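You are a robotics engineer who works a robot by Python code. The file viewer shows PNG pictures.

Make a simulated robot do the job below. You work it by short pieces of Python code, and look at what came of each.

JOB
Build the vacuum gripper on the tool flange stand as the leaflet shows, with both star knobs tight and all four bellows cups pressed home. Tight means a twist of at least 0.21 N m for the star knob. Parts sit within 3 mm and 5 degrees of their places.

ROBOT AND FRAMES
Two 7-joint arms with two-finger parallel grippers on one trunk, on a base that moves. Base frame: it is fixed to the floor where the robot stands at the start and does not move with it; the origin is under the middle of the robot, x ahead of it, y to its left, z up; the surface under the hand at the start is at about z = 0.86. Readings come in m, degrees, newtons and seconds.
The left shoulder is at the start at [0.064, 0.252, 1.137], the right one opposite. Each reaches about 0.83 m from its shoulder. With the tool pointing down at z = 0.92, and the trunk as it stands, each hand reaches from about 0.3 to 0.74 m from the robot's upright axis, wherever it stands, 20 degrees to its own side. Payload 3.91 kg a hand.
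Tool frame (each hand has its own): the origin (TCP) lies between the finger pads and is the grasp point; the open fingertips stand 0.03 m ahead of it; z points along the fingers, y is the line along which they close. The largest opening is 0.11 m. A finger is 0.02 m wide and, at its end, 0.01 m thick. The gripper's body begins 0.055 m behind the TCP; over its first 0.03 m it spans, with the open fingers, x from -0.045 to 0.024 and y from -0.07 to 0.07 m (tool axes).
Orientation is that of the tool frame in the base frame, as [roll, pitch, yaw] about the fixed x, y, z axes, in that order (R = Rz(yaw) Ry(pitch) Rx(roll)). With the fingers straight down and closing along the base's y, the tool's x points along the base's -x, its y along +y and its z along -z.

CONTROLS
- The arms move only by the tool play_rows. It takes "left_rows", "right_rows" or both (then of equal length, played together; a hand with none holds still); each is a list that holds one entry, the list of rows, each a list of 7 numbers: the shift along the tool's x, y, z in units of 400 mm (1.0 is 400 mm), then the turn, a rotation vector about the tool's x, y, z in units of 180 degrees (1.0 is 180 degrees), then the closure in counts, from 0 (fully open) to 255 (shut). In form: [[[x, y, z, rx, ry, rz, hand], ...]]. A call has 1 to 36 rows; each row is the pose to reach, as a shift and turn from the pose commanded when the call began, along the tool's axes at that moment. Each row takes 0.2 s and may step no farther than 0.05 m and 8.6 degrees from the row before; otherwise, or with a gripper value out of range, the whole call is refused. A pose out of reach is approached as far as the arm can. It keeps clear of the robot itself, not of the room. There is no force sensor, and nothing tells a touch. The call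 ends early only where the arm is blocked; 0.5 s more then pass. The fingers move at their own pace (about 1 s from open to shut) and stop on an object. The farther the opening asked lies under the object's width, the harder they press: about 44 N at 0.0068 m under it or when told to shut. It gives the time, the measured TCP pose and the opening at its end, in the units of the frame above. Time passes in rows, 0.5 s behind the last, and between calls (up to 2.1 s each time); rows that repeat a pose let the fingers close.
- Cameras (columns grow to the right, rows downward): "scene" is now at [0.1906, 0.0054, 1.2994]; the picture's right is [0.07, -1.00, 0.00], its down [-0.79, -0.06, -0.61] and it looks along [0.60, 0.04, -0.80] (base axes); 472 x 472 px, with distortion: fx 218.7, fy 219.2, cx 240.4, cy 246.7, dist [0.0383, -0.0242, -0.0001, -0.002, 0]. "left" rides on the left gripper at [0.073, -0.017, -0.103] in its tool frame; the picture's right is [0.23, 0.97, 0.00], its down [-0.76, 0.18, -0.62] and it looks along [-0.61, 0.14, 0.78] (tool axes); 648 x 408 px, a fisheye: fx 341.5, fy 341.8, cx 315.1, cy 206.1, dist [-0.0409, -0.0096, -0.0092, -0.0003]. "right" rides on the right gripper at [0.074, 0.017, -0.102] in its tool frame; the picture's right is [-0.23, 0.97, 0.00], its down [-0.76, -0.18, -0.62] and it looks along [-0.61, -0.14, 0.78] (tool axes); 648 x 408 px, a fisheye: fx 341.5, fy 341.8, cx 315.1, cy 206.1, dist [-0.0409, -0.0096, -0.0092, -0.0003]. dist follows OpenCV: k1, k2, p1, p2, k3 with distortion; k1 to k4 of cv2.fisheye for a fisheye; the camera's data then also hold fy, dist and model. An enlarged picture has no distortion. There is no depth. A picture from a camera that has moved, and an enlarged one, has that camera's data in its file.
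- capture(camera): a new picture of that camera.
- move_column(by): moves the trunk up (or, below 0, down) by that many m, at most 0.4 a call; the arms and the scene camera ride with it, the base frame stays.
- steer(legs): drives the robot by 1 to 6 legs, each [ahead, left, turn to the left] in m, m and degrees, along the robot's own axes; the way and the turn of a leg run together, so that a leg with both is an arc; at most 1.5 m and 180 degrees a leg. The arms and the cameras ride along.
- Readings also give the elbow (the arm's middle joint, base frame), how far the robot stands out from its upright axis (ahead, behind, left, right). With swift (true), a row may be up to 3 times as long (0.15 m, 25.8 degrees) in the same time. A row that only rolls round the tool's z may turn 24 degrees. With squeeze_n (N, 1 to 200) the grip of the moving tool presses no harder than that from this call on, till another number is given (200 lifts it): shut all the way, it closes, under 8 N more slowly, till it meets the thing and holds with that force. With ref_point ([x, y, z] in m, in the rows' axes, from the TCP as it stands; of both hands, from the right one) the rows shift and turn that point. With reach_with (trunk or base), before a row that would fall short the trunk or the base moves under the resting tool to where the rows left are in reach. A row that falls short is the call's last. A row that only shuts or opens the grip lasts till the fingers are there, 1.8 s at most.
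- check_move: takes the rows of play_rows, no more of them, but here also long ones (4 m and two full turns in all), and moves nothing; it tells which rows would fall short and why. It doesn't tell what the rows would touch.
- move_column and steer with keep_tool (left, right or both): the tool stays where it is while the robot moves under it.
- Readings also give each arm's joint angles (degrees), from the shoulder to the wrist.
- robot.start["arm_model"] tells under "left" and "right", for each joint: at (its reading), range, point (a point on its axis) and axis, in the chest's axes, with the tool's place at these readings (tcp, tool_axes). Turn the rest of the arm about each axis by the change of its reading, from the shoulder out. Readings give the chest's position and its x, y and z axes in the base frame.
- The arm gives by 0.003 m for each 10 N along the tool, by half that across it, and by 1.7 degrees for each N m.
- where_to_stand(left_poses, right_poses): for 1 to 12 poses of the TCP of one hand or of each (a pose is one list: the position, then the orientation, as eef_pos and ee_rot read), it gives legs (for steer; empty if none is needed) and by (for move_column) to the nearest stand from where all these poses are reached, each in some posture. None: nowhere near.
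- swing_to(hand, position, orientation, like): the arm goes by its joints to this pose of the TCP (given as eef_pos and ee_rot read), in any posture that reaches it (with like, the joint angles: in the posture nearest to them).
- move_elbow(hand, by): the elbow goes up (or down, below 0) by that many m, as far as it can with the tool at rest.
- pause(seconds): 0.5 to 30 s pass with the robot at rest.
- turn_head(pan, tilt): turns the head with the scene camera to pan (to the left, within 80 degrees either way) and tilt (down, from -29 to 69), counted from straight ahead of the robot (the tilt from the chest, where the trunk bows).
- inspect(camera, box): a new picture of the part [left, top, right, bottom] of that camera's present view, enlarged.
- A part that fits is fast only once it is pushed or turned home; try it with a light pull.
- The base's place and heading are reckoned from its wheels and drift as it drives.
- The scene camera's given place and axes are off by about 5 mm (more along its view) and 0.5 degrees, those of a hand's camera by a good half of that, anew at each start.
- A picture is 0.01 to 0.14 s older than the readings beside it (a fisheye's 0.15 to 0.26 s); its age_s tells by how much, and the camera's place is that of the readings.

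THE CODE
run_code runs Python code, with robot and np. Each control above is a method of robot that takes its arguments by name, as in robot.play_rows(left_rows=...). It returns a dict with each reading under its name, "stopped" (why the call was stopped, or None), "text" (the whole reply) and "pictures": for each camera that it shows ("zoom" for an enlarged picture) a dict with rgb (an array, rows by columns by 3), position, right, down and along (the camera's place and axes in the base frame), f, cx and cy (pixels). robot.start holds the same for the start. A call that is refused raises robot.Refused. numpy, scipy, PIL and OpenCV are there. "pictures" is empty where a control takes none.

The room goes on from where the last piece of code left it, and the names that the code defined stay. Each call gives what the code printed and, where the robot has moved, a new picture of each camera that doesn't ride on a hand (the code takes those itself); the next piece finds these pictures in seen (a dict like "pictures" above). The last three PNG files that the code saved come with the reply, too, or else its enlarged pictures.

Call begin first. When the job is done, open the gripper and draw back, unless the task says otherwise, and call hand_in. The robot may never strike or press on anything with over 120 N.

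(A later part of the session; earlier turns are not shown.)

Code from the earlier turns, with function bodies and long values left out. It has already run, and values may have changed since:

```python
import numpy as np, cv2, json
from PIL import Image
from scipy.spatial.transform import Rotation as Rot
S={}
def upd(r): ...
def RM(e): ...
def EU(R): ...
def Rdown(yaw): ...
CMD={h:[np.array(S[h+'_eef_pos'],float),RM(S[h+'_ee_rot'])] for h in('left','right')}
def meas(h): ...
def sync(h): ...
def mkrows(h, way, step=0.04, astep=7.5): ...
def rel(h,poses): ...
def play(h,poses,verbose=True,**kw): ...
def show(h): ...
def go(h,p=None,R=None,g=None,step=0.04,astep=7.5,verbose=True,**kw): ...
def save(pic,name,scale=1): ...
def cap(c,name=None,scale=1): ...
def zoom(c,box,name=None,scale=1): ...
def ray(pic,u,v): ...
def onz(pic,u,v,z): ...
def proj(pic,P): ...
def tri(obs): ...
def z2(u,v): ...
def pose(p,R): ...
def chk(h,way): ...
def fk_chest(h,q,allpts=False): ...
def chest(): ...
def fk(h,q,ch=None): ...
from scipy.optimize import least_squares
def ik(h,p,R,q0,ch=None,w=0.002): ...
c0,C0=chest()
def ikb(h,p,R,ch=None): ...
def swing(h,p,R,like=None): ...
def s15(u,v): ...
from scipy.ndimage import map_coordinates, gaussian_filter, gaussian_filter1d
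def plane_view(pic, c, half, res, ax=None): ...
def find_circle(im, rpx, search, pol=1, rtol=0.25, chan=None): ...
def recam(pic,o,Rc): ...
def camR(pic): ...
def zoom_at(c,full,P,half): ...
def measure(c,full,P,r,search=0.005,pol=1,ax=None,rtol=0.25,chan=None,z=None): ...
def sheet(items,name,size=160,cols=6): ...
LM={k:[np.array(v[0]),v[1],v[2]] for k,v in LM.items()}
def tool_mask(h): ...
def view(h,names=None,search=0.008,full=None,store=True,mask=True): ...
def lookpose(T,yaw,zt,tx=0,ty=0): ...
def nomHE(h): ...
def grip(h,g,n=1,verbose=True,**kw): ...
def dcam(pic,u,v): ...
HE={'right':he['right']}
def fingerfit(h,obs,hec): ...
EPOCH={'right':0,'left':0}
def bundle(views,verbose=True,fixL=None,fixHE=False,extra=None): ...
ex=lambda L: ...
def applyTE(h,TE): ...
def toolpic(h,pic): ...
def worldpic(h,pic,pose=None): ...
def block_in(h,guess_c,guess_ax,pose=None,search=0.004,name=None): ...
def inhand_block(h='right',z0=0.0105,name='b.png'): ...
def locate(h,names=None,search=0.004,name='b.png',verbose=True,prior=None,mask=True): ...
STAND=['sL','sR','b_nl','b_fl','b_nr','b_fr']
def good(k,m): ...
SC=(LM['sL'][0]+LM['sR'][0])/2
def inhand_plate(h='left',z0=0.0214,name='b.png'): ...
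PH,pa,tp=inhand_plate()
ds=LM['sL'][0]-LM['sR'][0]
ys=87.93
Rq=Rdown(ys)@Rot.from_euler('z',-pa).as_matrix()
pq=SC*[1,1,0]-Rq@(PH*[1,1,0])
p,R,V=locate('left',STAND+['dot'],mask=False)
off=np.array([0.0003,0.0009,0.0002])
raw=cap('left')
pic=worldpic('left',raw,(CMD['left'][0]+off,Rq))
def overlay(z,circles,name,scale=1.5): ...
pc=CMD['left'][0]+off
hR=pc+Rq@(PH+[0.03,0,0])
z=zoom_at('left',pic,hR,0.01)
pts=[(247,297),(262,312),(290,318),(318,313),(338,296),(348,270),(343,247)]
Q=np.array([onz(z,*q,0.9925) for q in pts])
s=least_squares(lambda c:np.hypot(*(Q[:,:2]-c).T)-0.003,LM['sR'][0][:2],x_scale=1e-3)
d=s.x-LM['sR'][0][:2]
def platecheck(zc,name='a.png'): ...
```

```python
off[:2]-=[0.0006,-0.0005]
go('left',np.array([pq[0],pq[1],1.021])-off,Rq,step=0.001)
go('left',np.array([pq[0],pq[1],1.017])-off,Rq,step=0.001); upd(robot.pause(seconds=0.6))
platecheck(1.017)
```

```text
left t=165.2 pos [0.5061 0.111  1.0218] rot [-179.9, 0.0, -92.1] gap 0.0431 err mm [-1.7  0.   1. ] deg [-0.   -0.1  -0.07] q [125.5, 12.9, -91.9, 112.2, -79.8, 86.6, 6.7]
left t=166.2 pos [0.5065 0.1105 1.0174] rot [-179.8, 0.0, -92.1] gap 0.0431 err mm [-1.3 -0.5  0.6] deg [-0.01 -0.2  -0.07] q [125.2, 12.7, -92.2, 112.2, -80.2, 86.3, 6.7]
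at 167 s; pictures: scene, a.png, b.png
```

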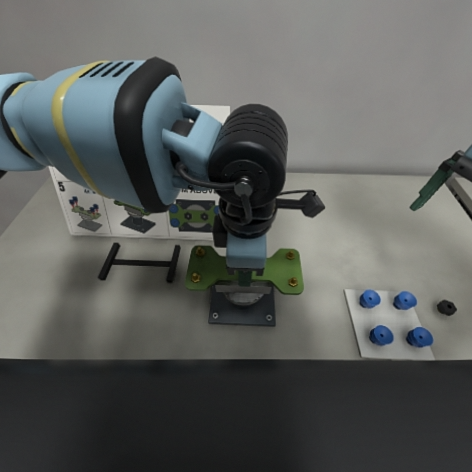

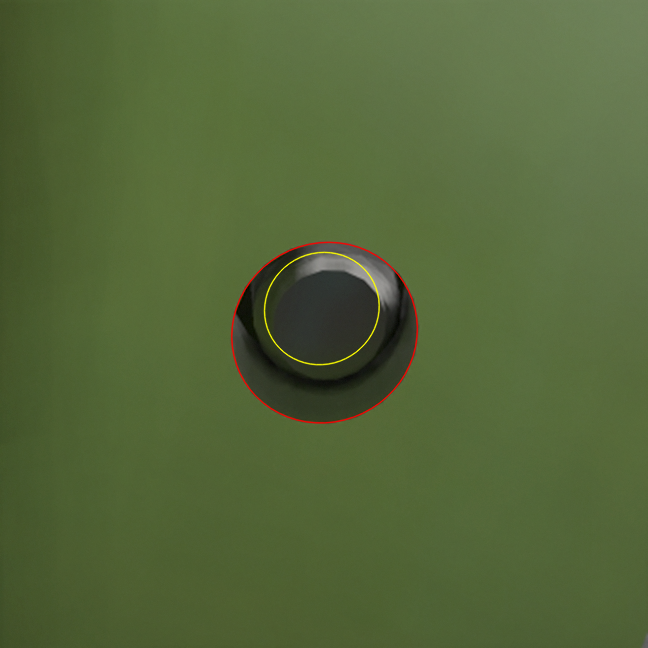

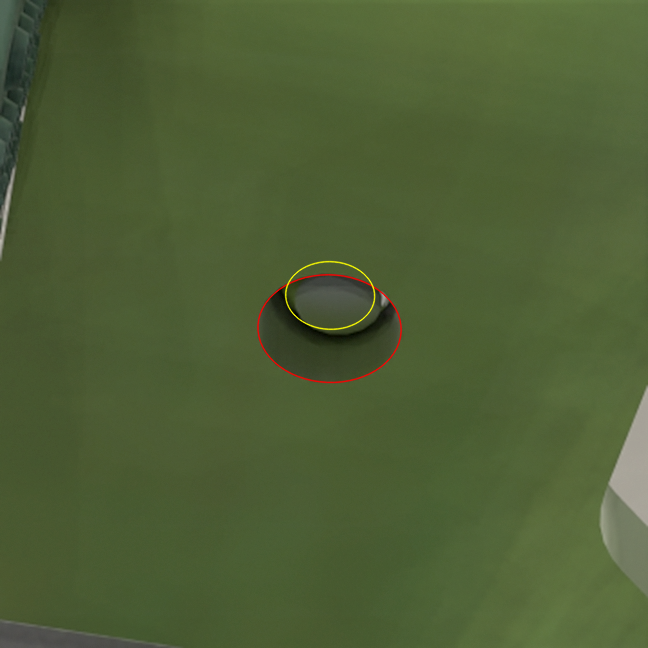

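```python
off[:2]+=[0.0003,-0.0003]
go('left',np.array([pq[0],pq[1],1.008])-off,Rq,step=0.002)
go('left',np.array([pq[0],pq[1],1.0038])-off,Rq,step=0.001); upd(robot.pause(seconds=0.6))
platecheck(1.0038)
grip('left',145); grip('left',100)
go('left',np.array([pq[0],pq[1],1.04])-off,Rq,step=0.008)
go('left',[pq[0],pq[1]-0.03,1.08],Rq,g=0,step=0.02); upd(robot.pause(seconds=0.6))
cap('left','c.png',1.5)
```

```text
left t=168.3 pos [0.5068 0.1121 1.0092] rot [-179.8, 0.0, -92.1] gap 0.0431 err mm [-0.7  0.8  1.4] deg [-0.01 -0.2  -0.07] q [128.2, 12.8, -96.0, 112.9, -79.0, 82.3, 6.5]
left t=169.4 pos [0.5074 0.1112 1.0054] rot [-179.9, 0.0, -92.1] gap 0.0431 err mm [-0.1 -0.1  1.8] deg [-0.   -0.1  -0.07] q [127.8, 12.6, -96.2, 112.6, -79.3, 82.1, 6.4]
left t=170.6 pos [0.5071 0.1111 1.0053] rot [179.9, 0.0, -92.1] gap 0.0471 err mm [-0.4 -0.2  1.7] deg [ 0.    0.1  -0.07] q [127.7, 12.6, -96.2, 112.5, -79.2, 82.2, 6.2]
left t=171.2 pos [0.5076 0.1106 1.0027] rot [179.7, 0.1, -92.1] gap 0.0673 err mm [ 0.1 -0.7 -0.9] deg [ 0.11  0.3  -0.07] q [127.5, 12.6, -96.4, 112.3, -79.4, 82.1, 6.1]
left t=172.5 pos [0.507  0.1121 1.0399] rot [179.9, 0.1, -92.1] gap 0.0673 err mm [-0.5  0.8  0.1] deg [ 0.1   0.1  -0.07] q [130.4, 13.0, -92.7, 111.5, -75.1, 85.3, 5.2]
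left t=173.6 pos [0.5049 0.0825 1.0816] rot [179.8, 0.1, -92.1] gap 0.1098 err mm [-1.7  1.2  1.6] deg [ 0.11  0.2  -0.07] q [134.1, 7.9, -89.8, 104.8, -70.2, 87.9, 4.4]
at 174 s; pictures: scene, a.png, b.png, c.png
```

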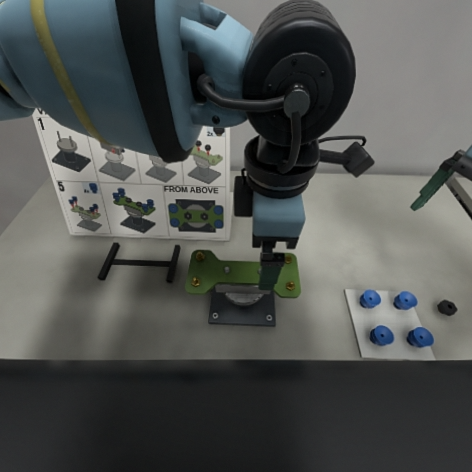

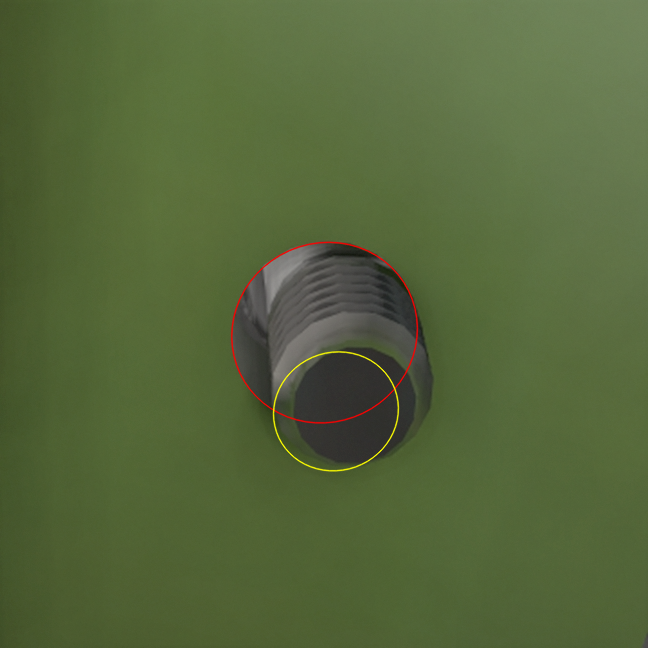

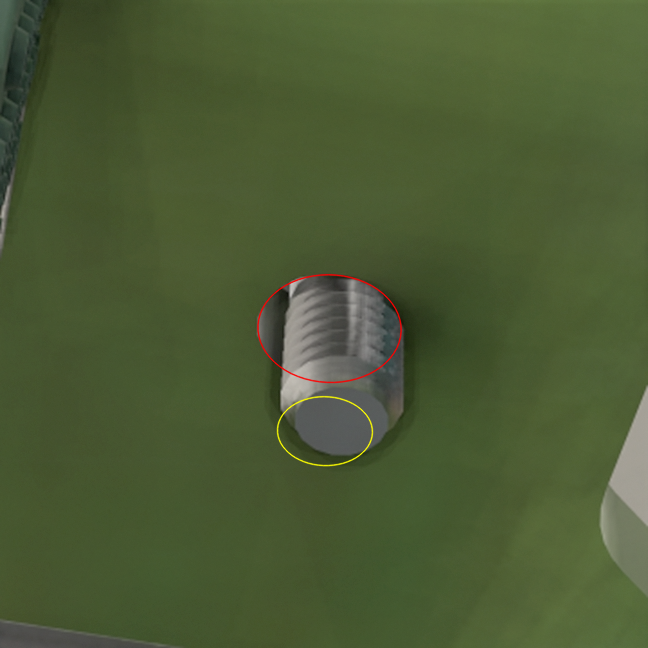

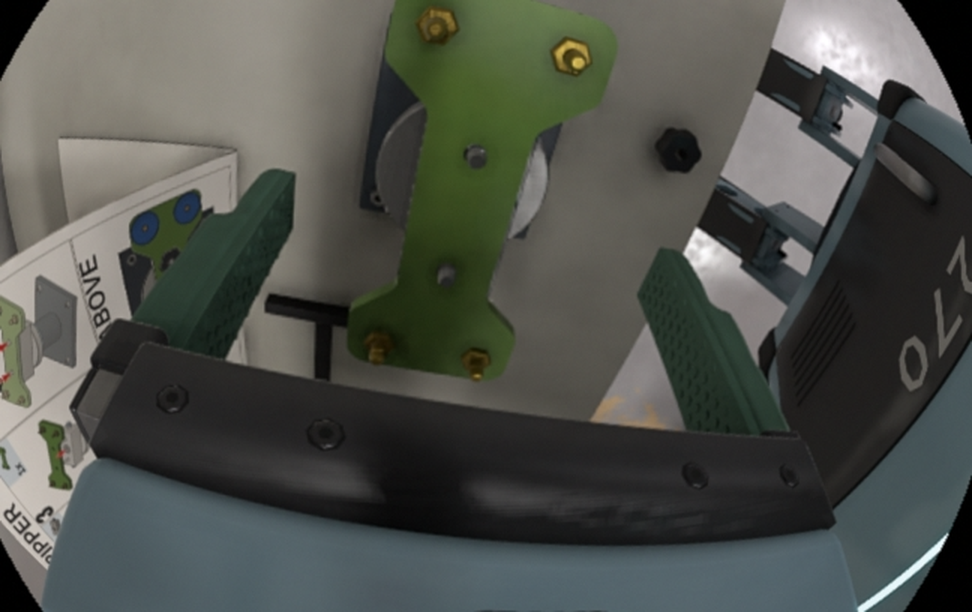

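```python
go('left',[0.52,0.40,1.11],Rdown(87))
for base in [(0.03,0.10),(0.03,0.06),(0.05,0.08)]:
    print('base',base); ch=(c0+[base[0],base[1],0],C0)
    for nm,p in [('knob1',[0.363,0.088,0.9]),('knob1up',[0.363,0.088,1.06]),('knob2',[0.48,-0.32,0.9]),('c4',[0.418,-0.22,0.9]),('sL',[0.508,0.142,1.02]),('sR',[0.505,0.082,1.02]),('barbFL',[0.536,0.193,1.03]),('barbNL',[0.483,0.195,1.07])]:
        q,e,mg,el=ikb('right',np.array(p),Rdown(-90),ch); print(' R',nm,np.round(q),'err %.4f margin %.0f'%(e,mg),el)
ps=[pose(p,Rdown(-90)) for p in [[0.363,0.088,0.9],[0.363,0.088,1.06],[0.48,-0.32,0.9],[0.418,-0.22,0.9],[0.508,0.142,1.02],[0.536,0.193,1.03],[0.483,0.195,1.07]]]
print(robot.where_to_stand(right_poses=ps)['text'])
print(robot.where_to_stand(right_poses=ps[2:])['text'])
print(robot.where_to_stand(left_poses=ps[:2]+ps[4:5])['text'])
```

```text
left t=176.5 pos [0.5213 0.3982 1.1104] rot [-180.0, 0.2, -93.2] gap 0.1098 err mm [ 1.3 -1.8  0.4] deg [ 0.2  -0.01 -0.2 ] q [132.5, 62.4, -84.0, 124.6, -70.3, 103.2, -28.4]
base (0.03, 0.1)
 R knob1 [ 120.   15. -101.  122.  -93.   79.   17.] err 0.0000 margin 22 [ 0.4232 -0.2091  1.1481]
 R knob1up [138.  17. -88. 119. -69.  88.  12.] err 0.0000 margin 25 [ 0.4001 -0.2184  1.2521]
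 R knob2 [105.  75. -84. 108. -95.  86. -56.] err 0.0000 margin 29 [ 0.2086 -0.4651  1.1144]
 R c4 [107.  72. -87. 128. -97.  86. -34.] err 0.0000 margin 16 [ 0.224  -0.4589  1.1128]
 R sL [132.   5. -96.  85. -75.  87. -12.] err 0.0000 margin 28 [ 0.4179 -0.1531  1.2181]
 R sR [132.  16. -96.  95. -76.  87. -12.] err 0.0000 margin 28 [ 0.4122 -0.2122  1.2185]
 R barbFL [132.  -6. -96.  67. -74.  89. -18.] err 0.0000 margin 17 [ 0.4128 -0.09    1.2151]
 R barbNL [137.  -3. -93.  78. -69.  90.  -9.] err 0.0000 margin 20 [ 0.405  -0.1034  1.2482]
base (0.03, 0.06)
 R knob1 [ 120.    8. -101.  116.  -92.   79.   18.] err 0.0000 margin 28 [ 0.4277 -0.2081  1.1482]
 R knob1up [138.  10. -88. 113. -69.  87.  13.] err 0.0000 margin 28 [ 0.405  -0.2177  1.2554]
 R knob2 [108.  71. -87. 112. -95.  86. -49.] err 0.0000 margin 29 [ 0.2284 -0.4971  1.1147]
 R c4 [110.  66. -91. 129. -97.  86. -26.] err 0.0000 margin 15 [ 0.2577 -0.4826  1.115 ]
 R sL [131.  -2. -96.  78. -75.  87. -12.] err 0.0000 margin 21 [ 0.4163 -0.1527  1.2154]
 R sR [132.   9. -96.  89. -75.  87. -11.] err 0.0000 margin 28 [ 0.417  -0.2137  1.219 ]
 R barbFL [131. -14. -95.  57. -74.  91. -20.] err 0.0000 margin 9 [ 0.4024 -0.085   1.208 ]
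 R barbNL [137. -11. -93.  69. -69.  91. -11.] err 0.0000 margin 12 [ 0.3971 -0.101   1.2435]
base (0.05, 0.08)
 R knob1 [ 120.   10. -101.  122.  -93.   79.   22.] err 0.0000 margin 22 [ 0.4466 -0.2031  1.1494]
 R knob1up [138.  13. -87. 119. -68.  87.  16.] err 0.0000 margin 25 [ 0.423  -0.2147  1.2557]
 R knob2 [104.  76. -83. 115. -95.  86. -51.] err 0.0000 margin 29 [ 0.2218 -0.4875  1.1139]
 R c4 [107.  71. -88. 133. -98.  87. -28.] err 0.0000 margin 11 [ 0.2485 -0.477   1.1123]
 R sL [132.   3. -95.  86. -75.  87.  -8.] err 0.0000 margin 26 [ 0.4372 -0.1583  1.2197]
 R sR [132.  13. -95.  96. -75.  87.  -8.] err 0.0000 margin 28 [ 0.4339 -0.2182  1.2208]
 R barbFL [132.  -8. -95.  68. -74.  89. -15.] err 0.0000 margin 15 [ 0.4296 -0.0967  1.2163]
 R barbNL [138.  -6. -92.  78. -69.  90.  -6.] err 0.0000 margin 17 [ 0.4216 -0.1073  1.2495]
legs: [[-0.075, 0.075, 0.0]]
by: 0.0
legs: [[0.0, 0.075, 0.0]]
by: 0.0
legs: [[-0.075, 0.0, 0.0]]
by: 0.0
at 177 s; pictures: scene
```

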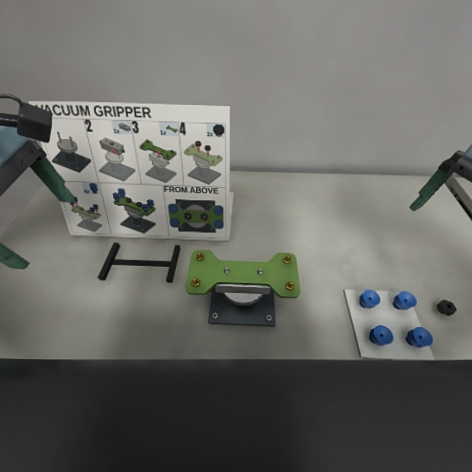

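```python
r=upd(robot.steer(legs=[[-0.105,0.02,0]])); print(S['robot x, y, heading'],r['stopped'])
upd(robot.pause(seconds=1.5))
for h in('left','right'): sync(h); EPOCH[h]+=1
for k in('p1','p2','dot'): LM.pop(k)
go('left',[0.42,0.45,1.11],Rdown(87))
NV=[]
def wview(h,names=None,search=0.006):
    upd(robot.pause(seconds=0.6)); V=view(h,names,search,full=lambda raw:worldpic(h,raw,meas(h)),store=False); V['ep']=EPOCH[h]; NV.append(V); return V
for p,yaw in [([0.45,-0.12,1.06],-90),([0.46,0.04,1.08],-60),([0.46,0.10,1.09],0),([0.44,0.15,1.07],-90)]:
    go('right',p,Rdown(yaw)); V=wview('right',search=0.009)
sheet([('%d %s %.1f %.2f'%(i,k,m['r']*1e3,m['inl']),m['vis']) for i,V in enumerate(NV) for k,m in V['obs'].items()],'a.png',120,9)
save(NV[0]['pic'],'b.png',1.5); save(NV[3]['pic'],'c.png',1.5)
```

```text
[0.0374, 0.1362, -0.2] None
left t=180.5 pos [0.4221 0.452  1.1119] rot [-179.9, 0.1, -92.8] gap 0.1098 err mm [2.1 2.  1.9] deg [ 0.09 -0.1   0.2 ] q [131.7, 67.3, -83.2, 122.9, -71.6, 105.2, -34.4]
right t=181.8 pos [ 0.4504 -0.1205  1.0601] rot [-179.9, 0.1, 89.5] gap 0.1095 err mm [ 0.4 -0.5  0.1] deg [-0.1  0.1 -0.5] q [118.3, 58.0, -78.3, 121.3, -80.1, 101.9, -25.2]
right t=183.9 pos [0.4591 0.0391 1.0797] rot [-179.9, 0.0, 119.8] gap 0.1095 err mm [-0.9 -0.9 -0.3] deg [-0.05  0.09 -0.2 ] q [121.4, 30.4, -78.8, 111.6, -78.6, 101.5, -36.9]
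right t=186.4 pos [0.4601 0.0993 1.0893] rot [-179.8, 0.0, -179.7] gap 0.1095 err mm [ 0.1 -0.7 -0.7] deg [-0.2 -0.   0.3] q [123.9, 20.2, -80.3, 104.8, -77.9, 100.2, -93.9]
right t=189.7 pos [0.4397 0.1504 1.0701] rot [180.0, -0.1, 89.9] gap 0.1095 err mm [-0.3  0.4  0.1] deg [ 0.1 -0.  -0.1] q [129.6, 13.1, -88.3, 103.7, -74.8, 91.2, 1.1]
at 190 s; pictures: scene, a.png, b.png, c.png
```

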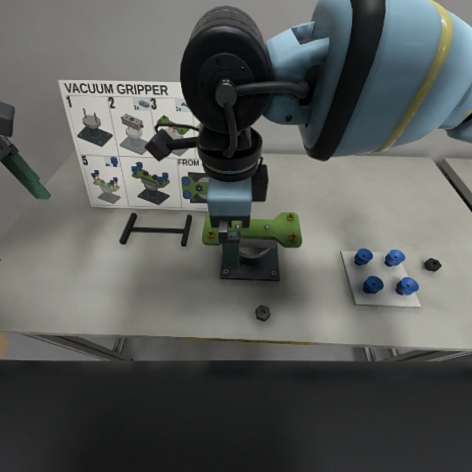

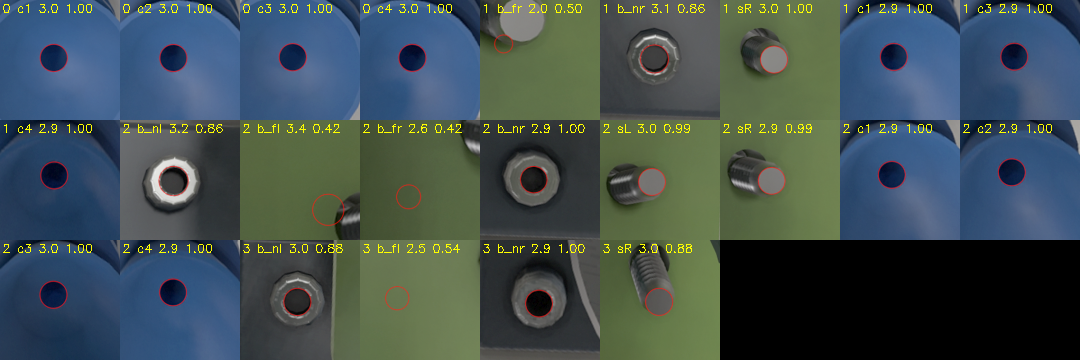

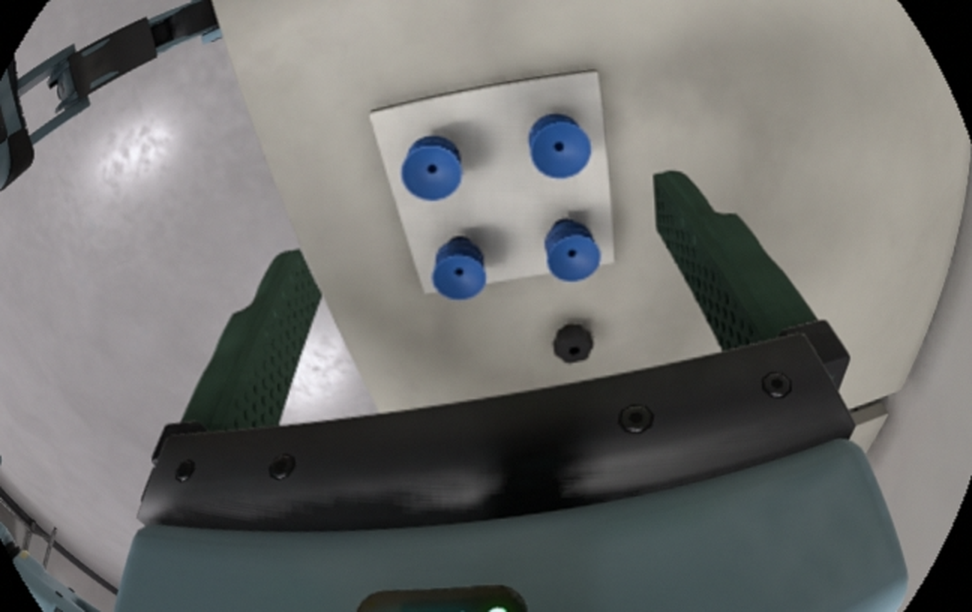

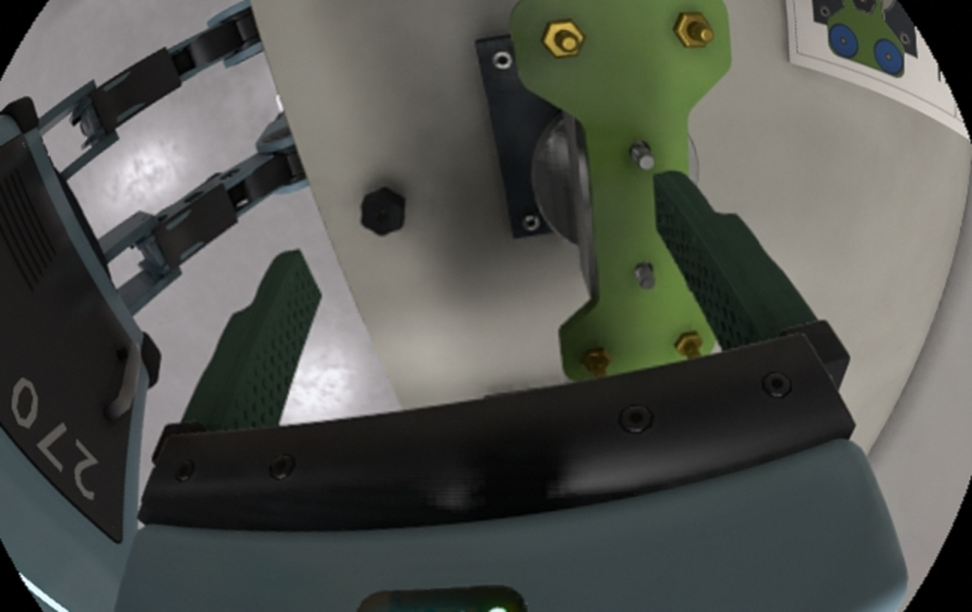

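```python
def kabsch2(A,B):
    a=A.mean(0); b=B.mean(0); X=A-a; Y=B-b
    th=np.arctan2(np.sum(X[:,0]*Y[:,1]-X[:,1]*Y[:,0]),np.sum(X[:,0]*Y[:,0]+X[:,1]*Y[:,1])); c,s=np.cos(th),np.sin(th); R=np.array([[c,-s,0],[s,c,0],[0,0,1]]); return R,b-R@a
def rigid(L):
    ks=list(L); A=np.array([LM[k][0] for k in ks]); B=np.array([L[k] for k in ks]); R,t=kabsch2(A,B); return ((A@R.T+t-B)/0.0001).ravel()
he,L,T2,TE=bundle(NV,fixHE=True,extra=rigid)
ks=list(L); R_,t_=kabsch2(np.array([LM[k][0] for k in ks]),np.array([L[k] for k in ks])); print(np.degrees(np.arctan2(R_[1,0],R_[0,0])),(R_@SC+t_-SC)*1e3)
for k in LM: LM[k][0]=R_@LM[k][0]+t_
SC=(LM['sL'][0]+LM['sR'][0])/2; applyTE('right',TE)
pk=worldpic('right',NV[3]['pic'],T2[3]); K1=onz(pk,*s15(380,214),0.88); print(K1)
pk=worldpic('right',NV[0]['pic'],T2[0]); K2=onz(pk,*s15(574,350),0.88); print(K2)
```

```text
right HE t [ 0.0762  0.016  -0.1034] d [0. 0. 0.] [0. 0. 0.] sd [2.5 2.5 2.5] [0.3 0.3 0.3] finger [ 0.0259 -0.0272 30.2841  0.7344  9.6378]
b_nl [0.4616 0.1698 0.8739] 2
b_nr [0.4575 0.0578 0.8741] 3
sR [0.5045 0.0821 0.9924] 3
c1 [ 0.4919 -0.1519  0.8959] 3
c2 [ 0.4892 -0.2241  0.8956] 2
c3 [ 0.4198 -0.1493  0.8958] 3
c4 [ 0.4171 -0.2214  0.8957] 3
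rms 0.02188486619609662 []
cmd offset ('right', 2) [-0.0571 -0.8569  0.0362] [ 0.0081 -0.0492 -0.0481]
r vis-meas [ 0.1  -0.6  -0.6  -0.05 -0.06  0.09]  vis-cmd [ 0.5  -0.7  -0.1  -0.06 -0.01 -0.17]
r vis-meas [ 0.2   0.1   0.2  -0.08 -0.    0.01]  vis-cmd [-0.2  -0.4   0.1   0.    0.09 -0.25]
r vis-meas [ 0.2   0.5   0.9  -0.11  0.01  0.01]  vis-cmd [ 0.3   0.2   0.3  -0.11 -0.04  0.16]
r vis-meas [-0.5   0.   -0.5   0.12  0.02 -0.15]  vis-cmd [-0.6   0.9  -0.4   0.21 -0.03  0.09]
-0.0034794247646212965 [-1.0498 -0.008  -0.0863]
[0.3631 0.0918 0.88  ]
[ 0.4814 -0.3216  0.88  ]
at 190 s; pictures: none, as the robot has not moved
```

```python
KV=[]
def kview(h,K,half=0.025):
    upd(robot.pause(seconds=0.7)); raw=cap(h); pm,Rm=meas(h); pp=((CMD[h][0]+pm)/2,Rot.from_matrix([CMD[h][1],Rm]).mean().as_matrix())
    pic=worldpic(h,raw,pp); z=zoom_at(h,pic,K,half); return pic,z
def gam(im,g=0.55): return np.clip(255*(im/255.)**g,0,255).astype(np.uint8)
go('right',[0.375,0.12,1.06],Rdown(-90),g=120)
go('right',[0.365,0.11,0.97],Rdown(-65),step=0.02)
KV.append(kview('right',K1))
go('right',[0.365,0.14,0.95],Rdown(-110),step=0.02)
KV.append(kview('right',K1))
for (pic,z),n in zip(KV,'ab'): Image.fromarray(gam(z['rgb'])).resize((972,972),Image.LANCZOS).save(n+'.png')
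```

```text
right t=191.2 pos [0.3771 0.1178 1.0577] rot [179.6, -0.2, 90.1] gap 0.0579 err mm [ 2.1 -2.2 -2.3] deg [ 0.2 -0.4  0.1] q [129.6, 18.8, -87.2, 120.3, -74.4, 89.2, 11.6]
right t=192.6 pos [0.3679 0.1099 0.9698] rot [-179.9, 0.2, 114.9] gap 0.0579 err mm [ 2.9 -0.1 -0.2] deg [-0.22  0.01 -0.1 ] q [118.7, 19.4, -95.4, 124.7, -88.4, 84.4, -10.0]
right t=194.9 pos [0.3658 0.1399 0.9492] rot [180.0, -0.2, 70.1] gap 0.0579 err mm [ 0.8 -0.1 -0.8] deg [ 0.19 -0.07  0.1 ] q [117.4, 13.7, -97.2, 120.7, -90.7, 82.8, 36.7]
at 196 s; pictures: scene, a.png, b.png
```

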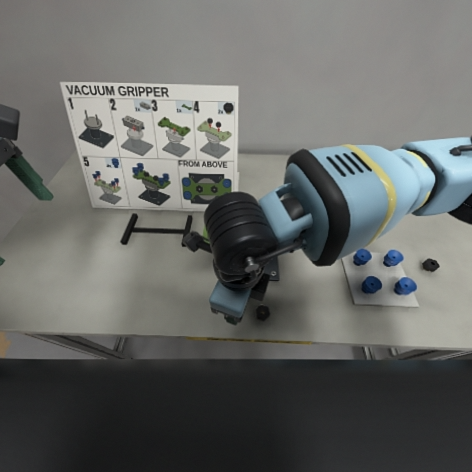

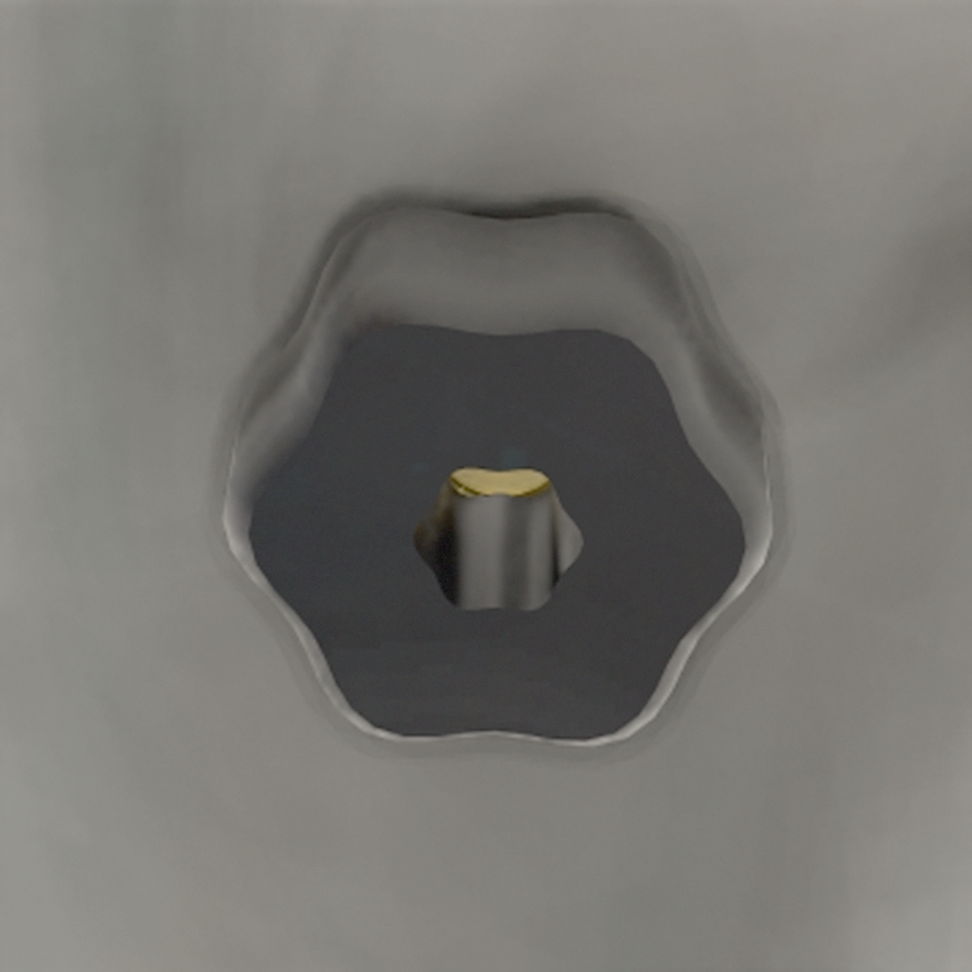

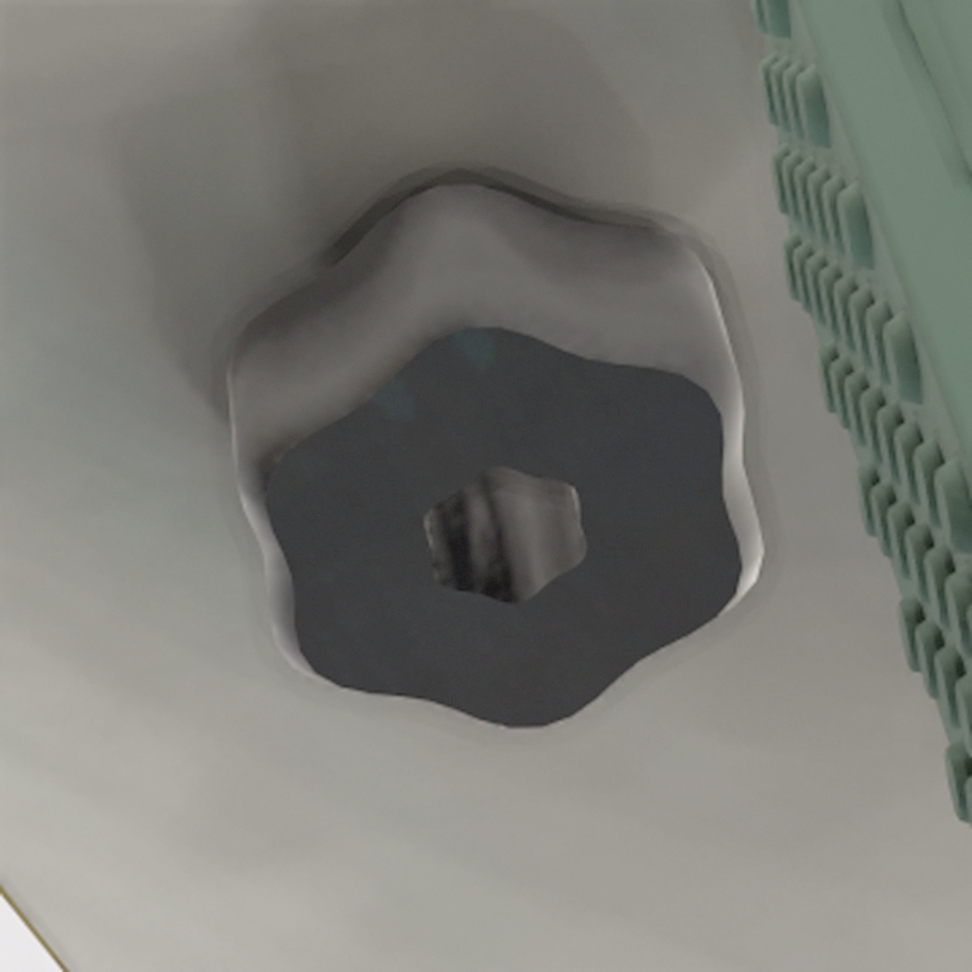

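```python
def star(z,P,a0=0.0135,b0=0.0009,search=0.004,ax=None,phi0=None,fixb=False,sel=None):
    res=0.0001; ax_=np.array([[1.,0],[0,1],[0,0]]) if ax is None else ax
    im,f=plane_view(z,P,a0*1.25+search,res,ax_); g=np.log(gaussian_filter(cv2.cvtColor(im,cv2.COLOR_RGB2GRAY).astype(np.float32),1.2)+10); n=(g.shape[0]-1)/2
    th=np.linspace(0,2*np.pi,120,endpoint=False); a=a0/res; b=b0/res
    gs=gaussian_filter(g,2); best=(-1e9,)
    cs=np.arange(-search,search+1e-9,0.0003)/res; CX,CY=np.meshgrid(cs+n,cs+n); CX=CX.ravel()[:,None]; CY=CY.ravel()[:,None]
    for ph in (np.radians(np.arange(0,60,4)) if phi0 is None else phi0+np.radians(np.arange(-8,9,4))):
        for sc_ in(0.97,1,1.03):
            r=sc_*(a+b*np.cos(6*(th-ph))); I=lambda dr:map_coordinates(gs,[CY+(r+dr)*np.sin(th),CX+(r+dr)*np.cos(th)],order=1,mode='nearest')
            s=np.minimum(np.abs(I(3)-I(-3)),0.15).mean(1); i=np.argmax(s)
            if s[i]>best[0]: best=(s[i],CX[i,0],CY[i,0],a*sc_,b*sc_,ph)
    x=np.array(best[1:])
    for wd in(6,4,3):
        r=x[2]+x[3]*np.cos(6*(th-x[4])); dr=np.arange(-wd-2,wd+2,0.25); RR=r[:,None]+dr
        pr=map_coordinates(g,[x[1]+RR*np.sin(th)[:,None],x[0]+RR*np.cos(th)[:,None]],order=1,mode='nearest'); d=np.abs(gaussian_filter1d(pr,3,axis=1,order=1))[:,8:-8]
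        k=np.argmax(d,1); w=d[np.arange(120),k]; w=np.minimum(w/np.median(w),1); re=RR[:,8:-8][np.arange(120),k]; px=x[0]+re*np.cos(th); py=x[1]+re*np.sin(th)
        fn=lambda v:np.hypot(px-v[0],py-v[1])-v[2]-v[3]*np.cos(6*(np.arctan2(py-v[1],px-v[0])-v[4]))
        x=least_squares(lambda v:w*fn(v),x,loss='cauchy',f_scale=0.7).x
    inl=np.mean((np.abs(fn(x))<1.3)&(w>0.3)); vis=gam(im).copy(); r=x[2]+x[3]*np.cos(6*(th-x[4]))
    cv2.polylines(vis,[np.round(np.stack([x[0]+r*np.cos(th),x[1]+r*np.sin(th)],1)*16).astype(np.int32)],True,(255,0,0),1,cv2.LINE_AA,4)
    return dict(P=f(x[0],x[1]),a=x[2]*res,b=x[3]*res,phi=np.degrees(x[4])%60,inl=inl,vis=vis)
obs=[];vs=[]
for pic,z in KV:
    m=star(z,onz(z,*s15(500,535),0.88),0.0135); print({k:v for k,v in m.items() if k!='vis'}); obs.append((z,*proj(z,m['P']))); vs.append(('',m['vis']))
print(tri(obs)); sheet(vs,'a.png',400,2)
```

```text
{'P': array([0.3636, 0.0898, 0.88  ]), 'a': np.float64(0.0135477431209503), 'b': np.float64(0.0009051481429121962), 'phi': np.float64(9.90773899171098), 'inl': np.float64(0.8916666666666667)}
{'P': array([0.3629, 0.0884, 0.88  ]), 'a': np.float64(0.013606223305659111), 'b': np.float64(0.0009077442046233218), 'phi': np.float64(9.896016772088839), 'inl': np.float64(0.8416666666666667)}
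(array([0.3636, 0.0909, 0.883 ]), [np.float64(0.42), np.float64(0.42)])
at 196 s; pictures: a.png
```

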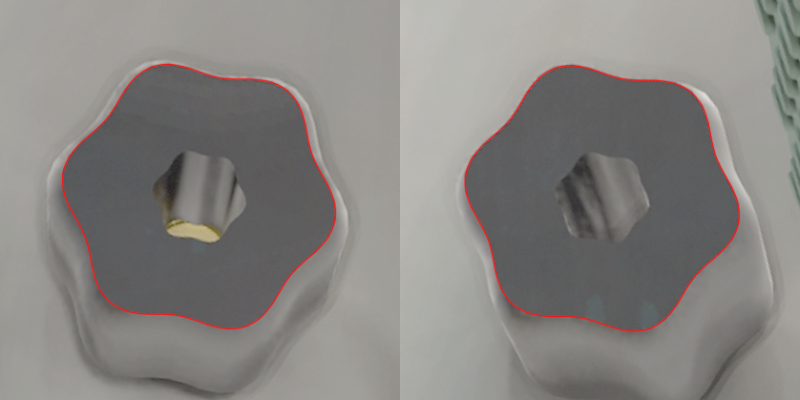

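```python
def knob_tool(h,P,search=0.004,a=0.0135,name='b.png',phi0=None):
    tp=toolpic(h,cap(h)); z=zoom_at(h,tp,P,0.022)
    m=star(z,np.array(P),a,a/15,search,phi0=phi0); t=HE[h][0]; c=t+(m['P']-t)*a/m['a']
    if name: Image.fromarray(m['vis']).save(name)
    print('  knob in tool (by size)',np.round(c*1e3,2),'at plane',np.round(m['P']*1e3,2),'a %.3f phi %.2f inl %.2f'%(m['a']*1e3,(m['phi']+30)%60-30,m['inl']))
    return c,m,tp
K1=np.array([0.3634,0.0898,0.8815]); Rk=Rdown(-110.1)
go('right',[K1[0],K1[1],0.94],Rk,g=135,step=0.015)
go('right',[K1[0],K1[1],0.922],Rk,step=0.008); upd(robot.pause(seconds=0.7))
c,m,tp=knob_tool('right',[0,0,0.0405]); save(tp,'a.png',1.5)
```

```text
right t=196.8 pos [0.365  0.0892 0.9401] rot [180.0, -0.2, 70.0] gap 0.052 err mm [ 1.6 -0.6  0.1] deg [ 0.19 -0.07  0.1 ] q [116.7, 23.0, -98.8, 128.0, -93.2, 82.3, 34.9]
right t=197.8 pos [0.3637 0.0889 0.9206] rot [180.0, -0.2, 70.1] gap 0.052 err mm [ 0.3 -0.9 -1.4] deg [ 0.19 -0.07  0.2 ] q [116.4, 22.5, -101.2, 127.7, -95.3, 80.5, 35.4]
  knob in tool (by size) [ 1.15  0.61 40.68] at plane [ 1.24  0.63 40.5 ] a 13.483 phi 0.17 inl 1.00
at 199 s; pictures: scene, b.png, a.png
```

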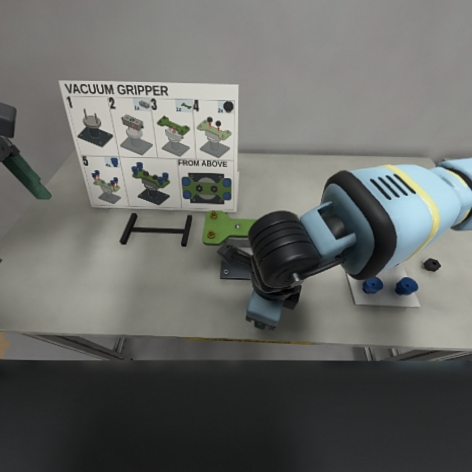

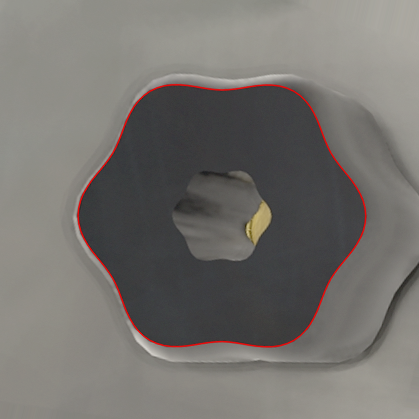

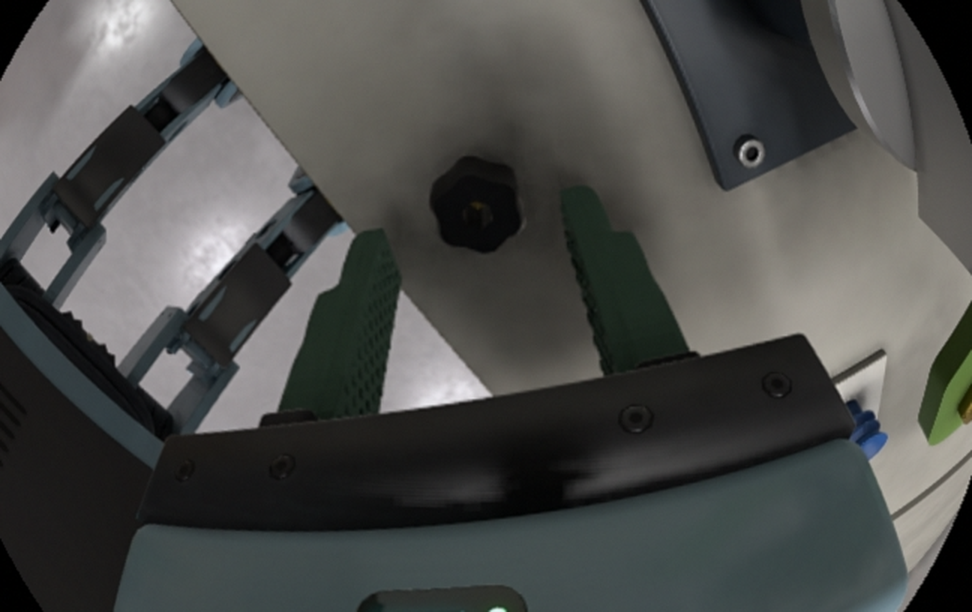

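```python
def center_on(h,meas_fn,ztarget,tol=0.00035,n=4,gain=0.8):
    for i in range(n):
        c=meas_fn(); e=c-[0,0,ztarget]
        if np.hypot(e[0],e[1])<tol and abs(e[2])<0.001: return c
        go(h,CMD[h][0]+CMD[h][1]@e*gain,step=0.003,verbose=False); upd(robot.pause(seconds=0.6))
    return meas_fn()
go('right',CMD['right'][0]+Rk@(c-[0,0,0.0175]),Rk,step=0.004); upd(robot.pause(seconds=0.7))
c=center_on('right',lambda:knob_tool('right',[0,0,0.017])[0],0.017); show('right')
grip('right',175); grip('right',255,n=2)
c,m,tp=knob_tool('right',[0,0,0.017])
go('right',CMD['right'][0]+[0,0,0.03],step=0.006); upd(robot.pause(seconds=0.6))
c,m,tp=knob_tool('right',[0,0,0.017]); save(tp,'a.png',1.5)
```

```text
right t=200.2 pos [0.3663 0.0914 0.8992] rot [180.0, -0.2, 70.0] gap 0.052 err mm [1.9 0.7 0.4] deg [ 0.19 -0.07  0.1 ] q [113.9, 21.8, -103.3, 126.1, -98.7, 79.3, 35.1]
  knob in tool (by size) [-2.17 -1.03 17.69] at plane [-1.73 -0.93 17.  ] a 13.423 phi 0.24 inl 0.99
  knob in tool (by size) [ 0.16  1.01 17.76] at plane [ 0.64  1.1  17.  ] a 13.415 phi 0.19 inl 1.00
  knob in tool (by size) [ 0.75 -0.35 16.73] at plane [ 0.58 -0.39 17.  ] a 13.530 phi 0.18 inl 1.00
  knob in tool (by size) [ 0.18  0.93 16.75] at plane [ 0.03  0.9  17.  ] a 13.528 phi 0.20 inl 1.00
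  knob in tool (by size) [-0.21 -0.   16.74] at plane [-0.37 -0.04 17.  ] a 13.529 phi 0.20 inl 1.00
right t=205.1 pos [0.3638 0.0901 0.8971] rot [180.0, -0.2, 70.1] gap 0.052 err mm [-0.7  0.4 -1. ] deg [ 0.19 -0.07  0.2 ] q [113.8, 22.0, -103.4, 126.6, -98.9, 79.4, 35.3]
right t=205.7 pos [0.3637 0.0901 0.8971] rot [180.0, -0.2, 70.1] gap 0.0349 err mm [-0.8  0.4 -1. ] deg [ 0.19 -0.07  0.2 ] q [113.8, 22.0, -103.4, 126.6, -98.9, 79.4, 35.3]
right t=206.5 pos [0.3637 0.0901 0.897 ] rot [180.0, -0.2, 70.1] gap 0.0307 err mm [-0.8  0.4 -1.1] deg [ 0.19 -0.07  0.2 ] q [113.8, 22.0, -103.4, 126.6, -99.0, 79.4, 35.3]
  knob in tool (by size) [-0.1  -0.16 16.54] at plane [-0.39 -0.22 17.  ] a 13.552 phi 0.19 inl 0.94
right t=207.8 pos [0.3642 0.0904 0.9258] rot [180.0, -0.2, 70.1] gap 0.0307 err mm [-0.3  0.7 -2.3] deg [ 0.19 -0.07  0.2 ] q [116.4, 22.5, -100.2, 127.5, -94.5, 81.4, 35.0]
  knob in tool (by size) [-0.12 -0.17 16.58] at plane [-0.38 -0.23 17.  ] a 13.547 phi 0.12 inl 0.83
at 208 s; pictures: scene, b.png, a.png
```

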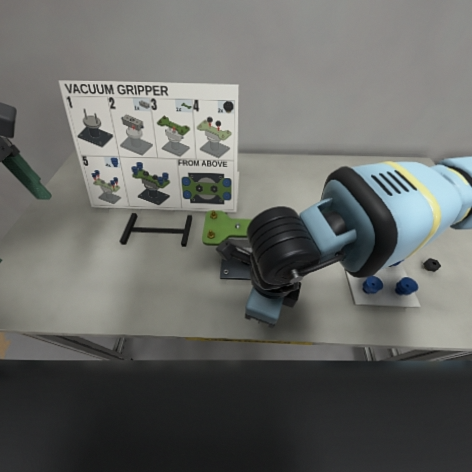

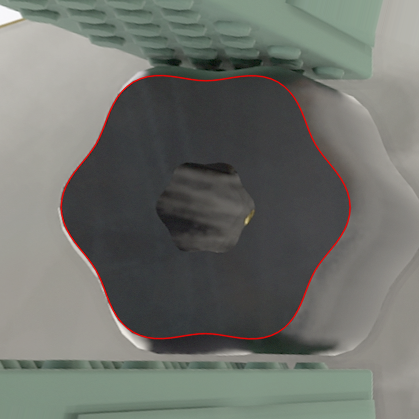

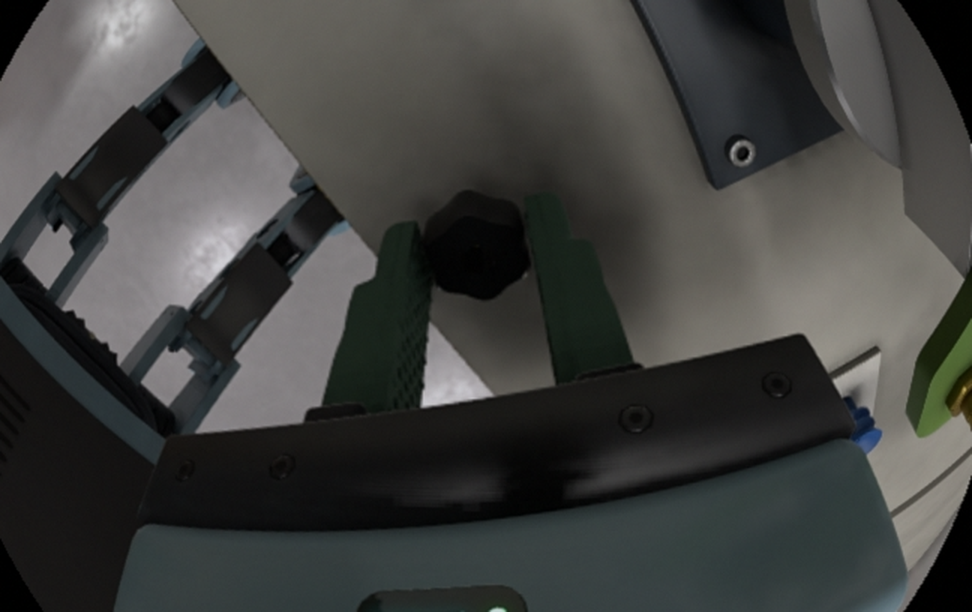

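```python
KH=c.copy()
go('right',[0.37,0.09,1.075],step=0.02)
go('right',[0.49,0.11,1.085],Rdown(-92),step=0.02); upd(robot.pause(seconds=0.7))
p,R,V=locate('right',STAND,mask=False); pic=worldpic('right',V['pic'],(p,R)); save(pic,'a.png',1.5)
u=(LM['sL'][0]-LM['sR'][0])/0.06; u[2]=0; v=np.array([u[1],-u[0],0])
BARB={'FL':SC+0.082*u+0.0265*v,'NL':SC+0.082*u-0.0265*v,'FR':SC-0.082*u+0.0265*v,'NR':SC-0.082*u-0.0265*v}
ims=[]
for k,P in BARB.items():
    P[2]=0.998; z=zoom_at('right',pic,P,0.016)
    if z: ims.append((k,plane_view(z,P,0.016,0.00008)[0]))
sheet(ims,'c.png',400,2)
```

```text
right t=210.5 pos [0.3722 0.0916 1.0759] rot [179.9, -0.1, 70.1] gap 0.0307 err mm [2.2 1.6 0.9] deg [ 0.06 -0.13  0.2 ] q [129.9, 23.5, -85.8, 123.3, -72.3, 90.6, 30.3]
right t=212.3 pos [0.4897 0.1115 1.083 ] rot [179.8, 0.0, 87.9] gap 0.0307 err mm [-0.3  1.5 -2. ] deg [-0.01 -0.2  -0.1 ] q [126.3, 17.9, -85.7, 97.6, -77.5, 96.3, -7.1]
 vis [0.4902 0.1102 1.0837] vis-cmd mm [ 0.21  0.19 -1.27] deg [ 0.09 -0.15 -0.19] sd [0.13 0.12 0.35] ['sL', 'b_nr', 'b_fr'] maxres 1.0
at 213 s; pictures: scene, b.png, a.png, c.png
```

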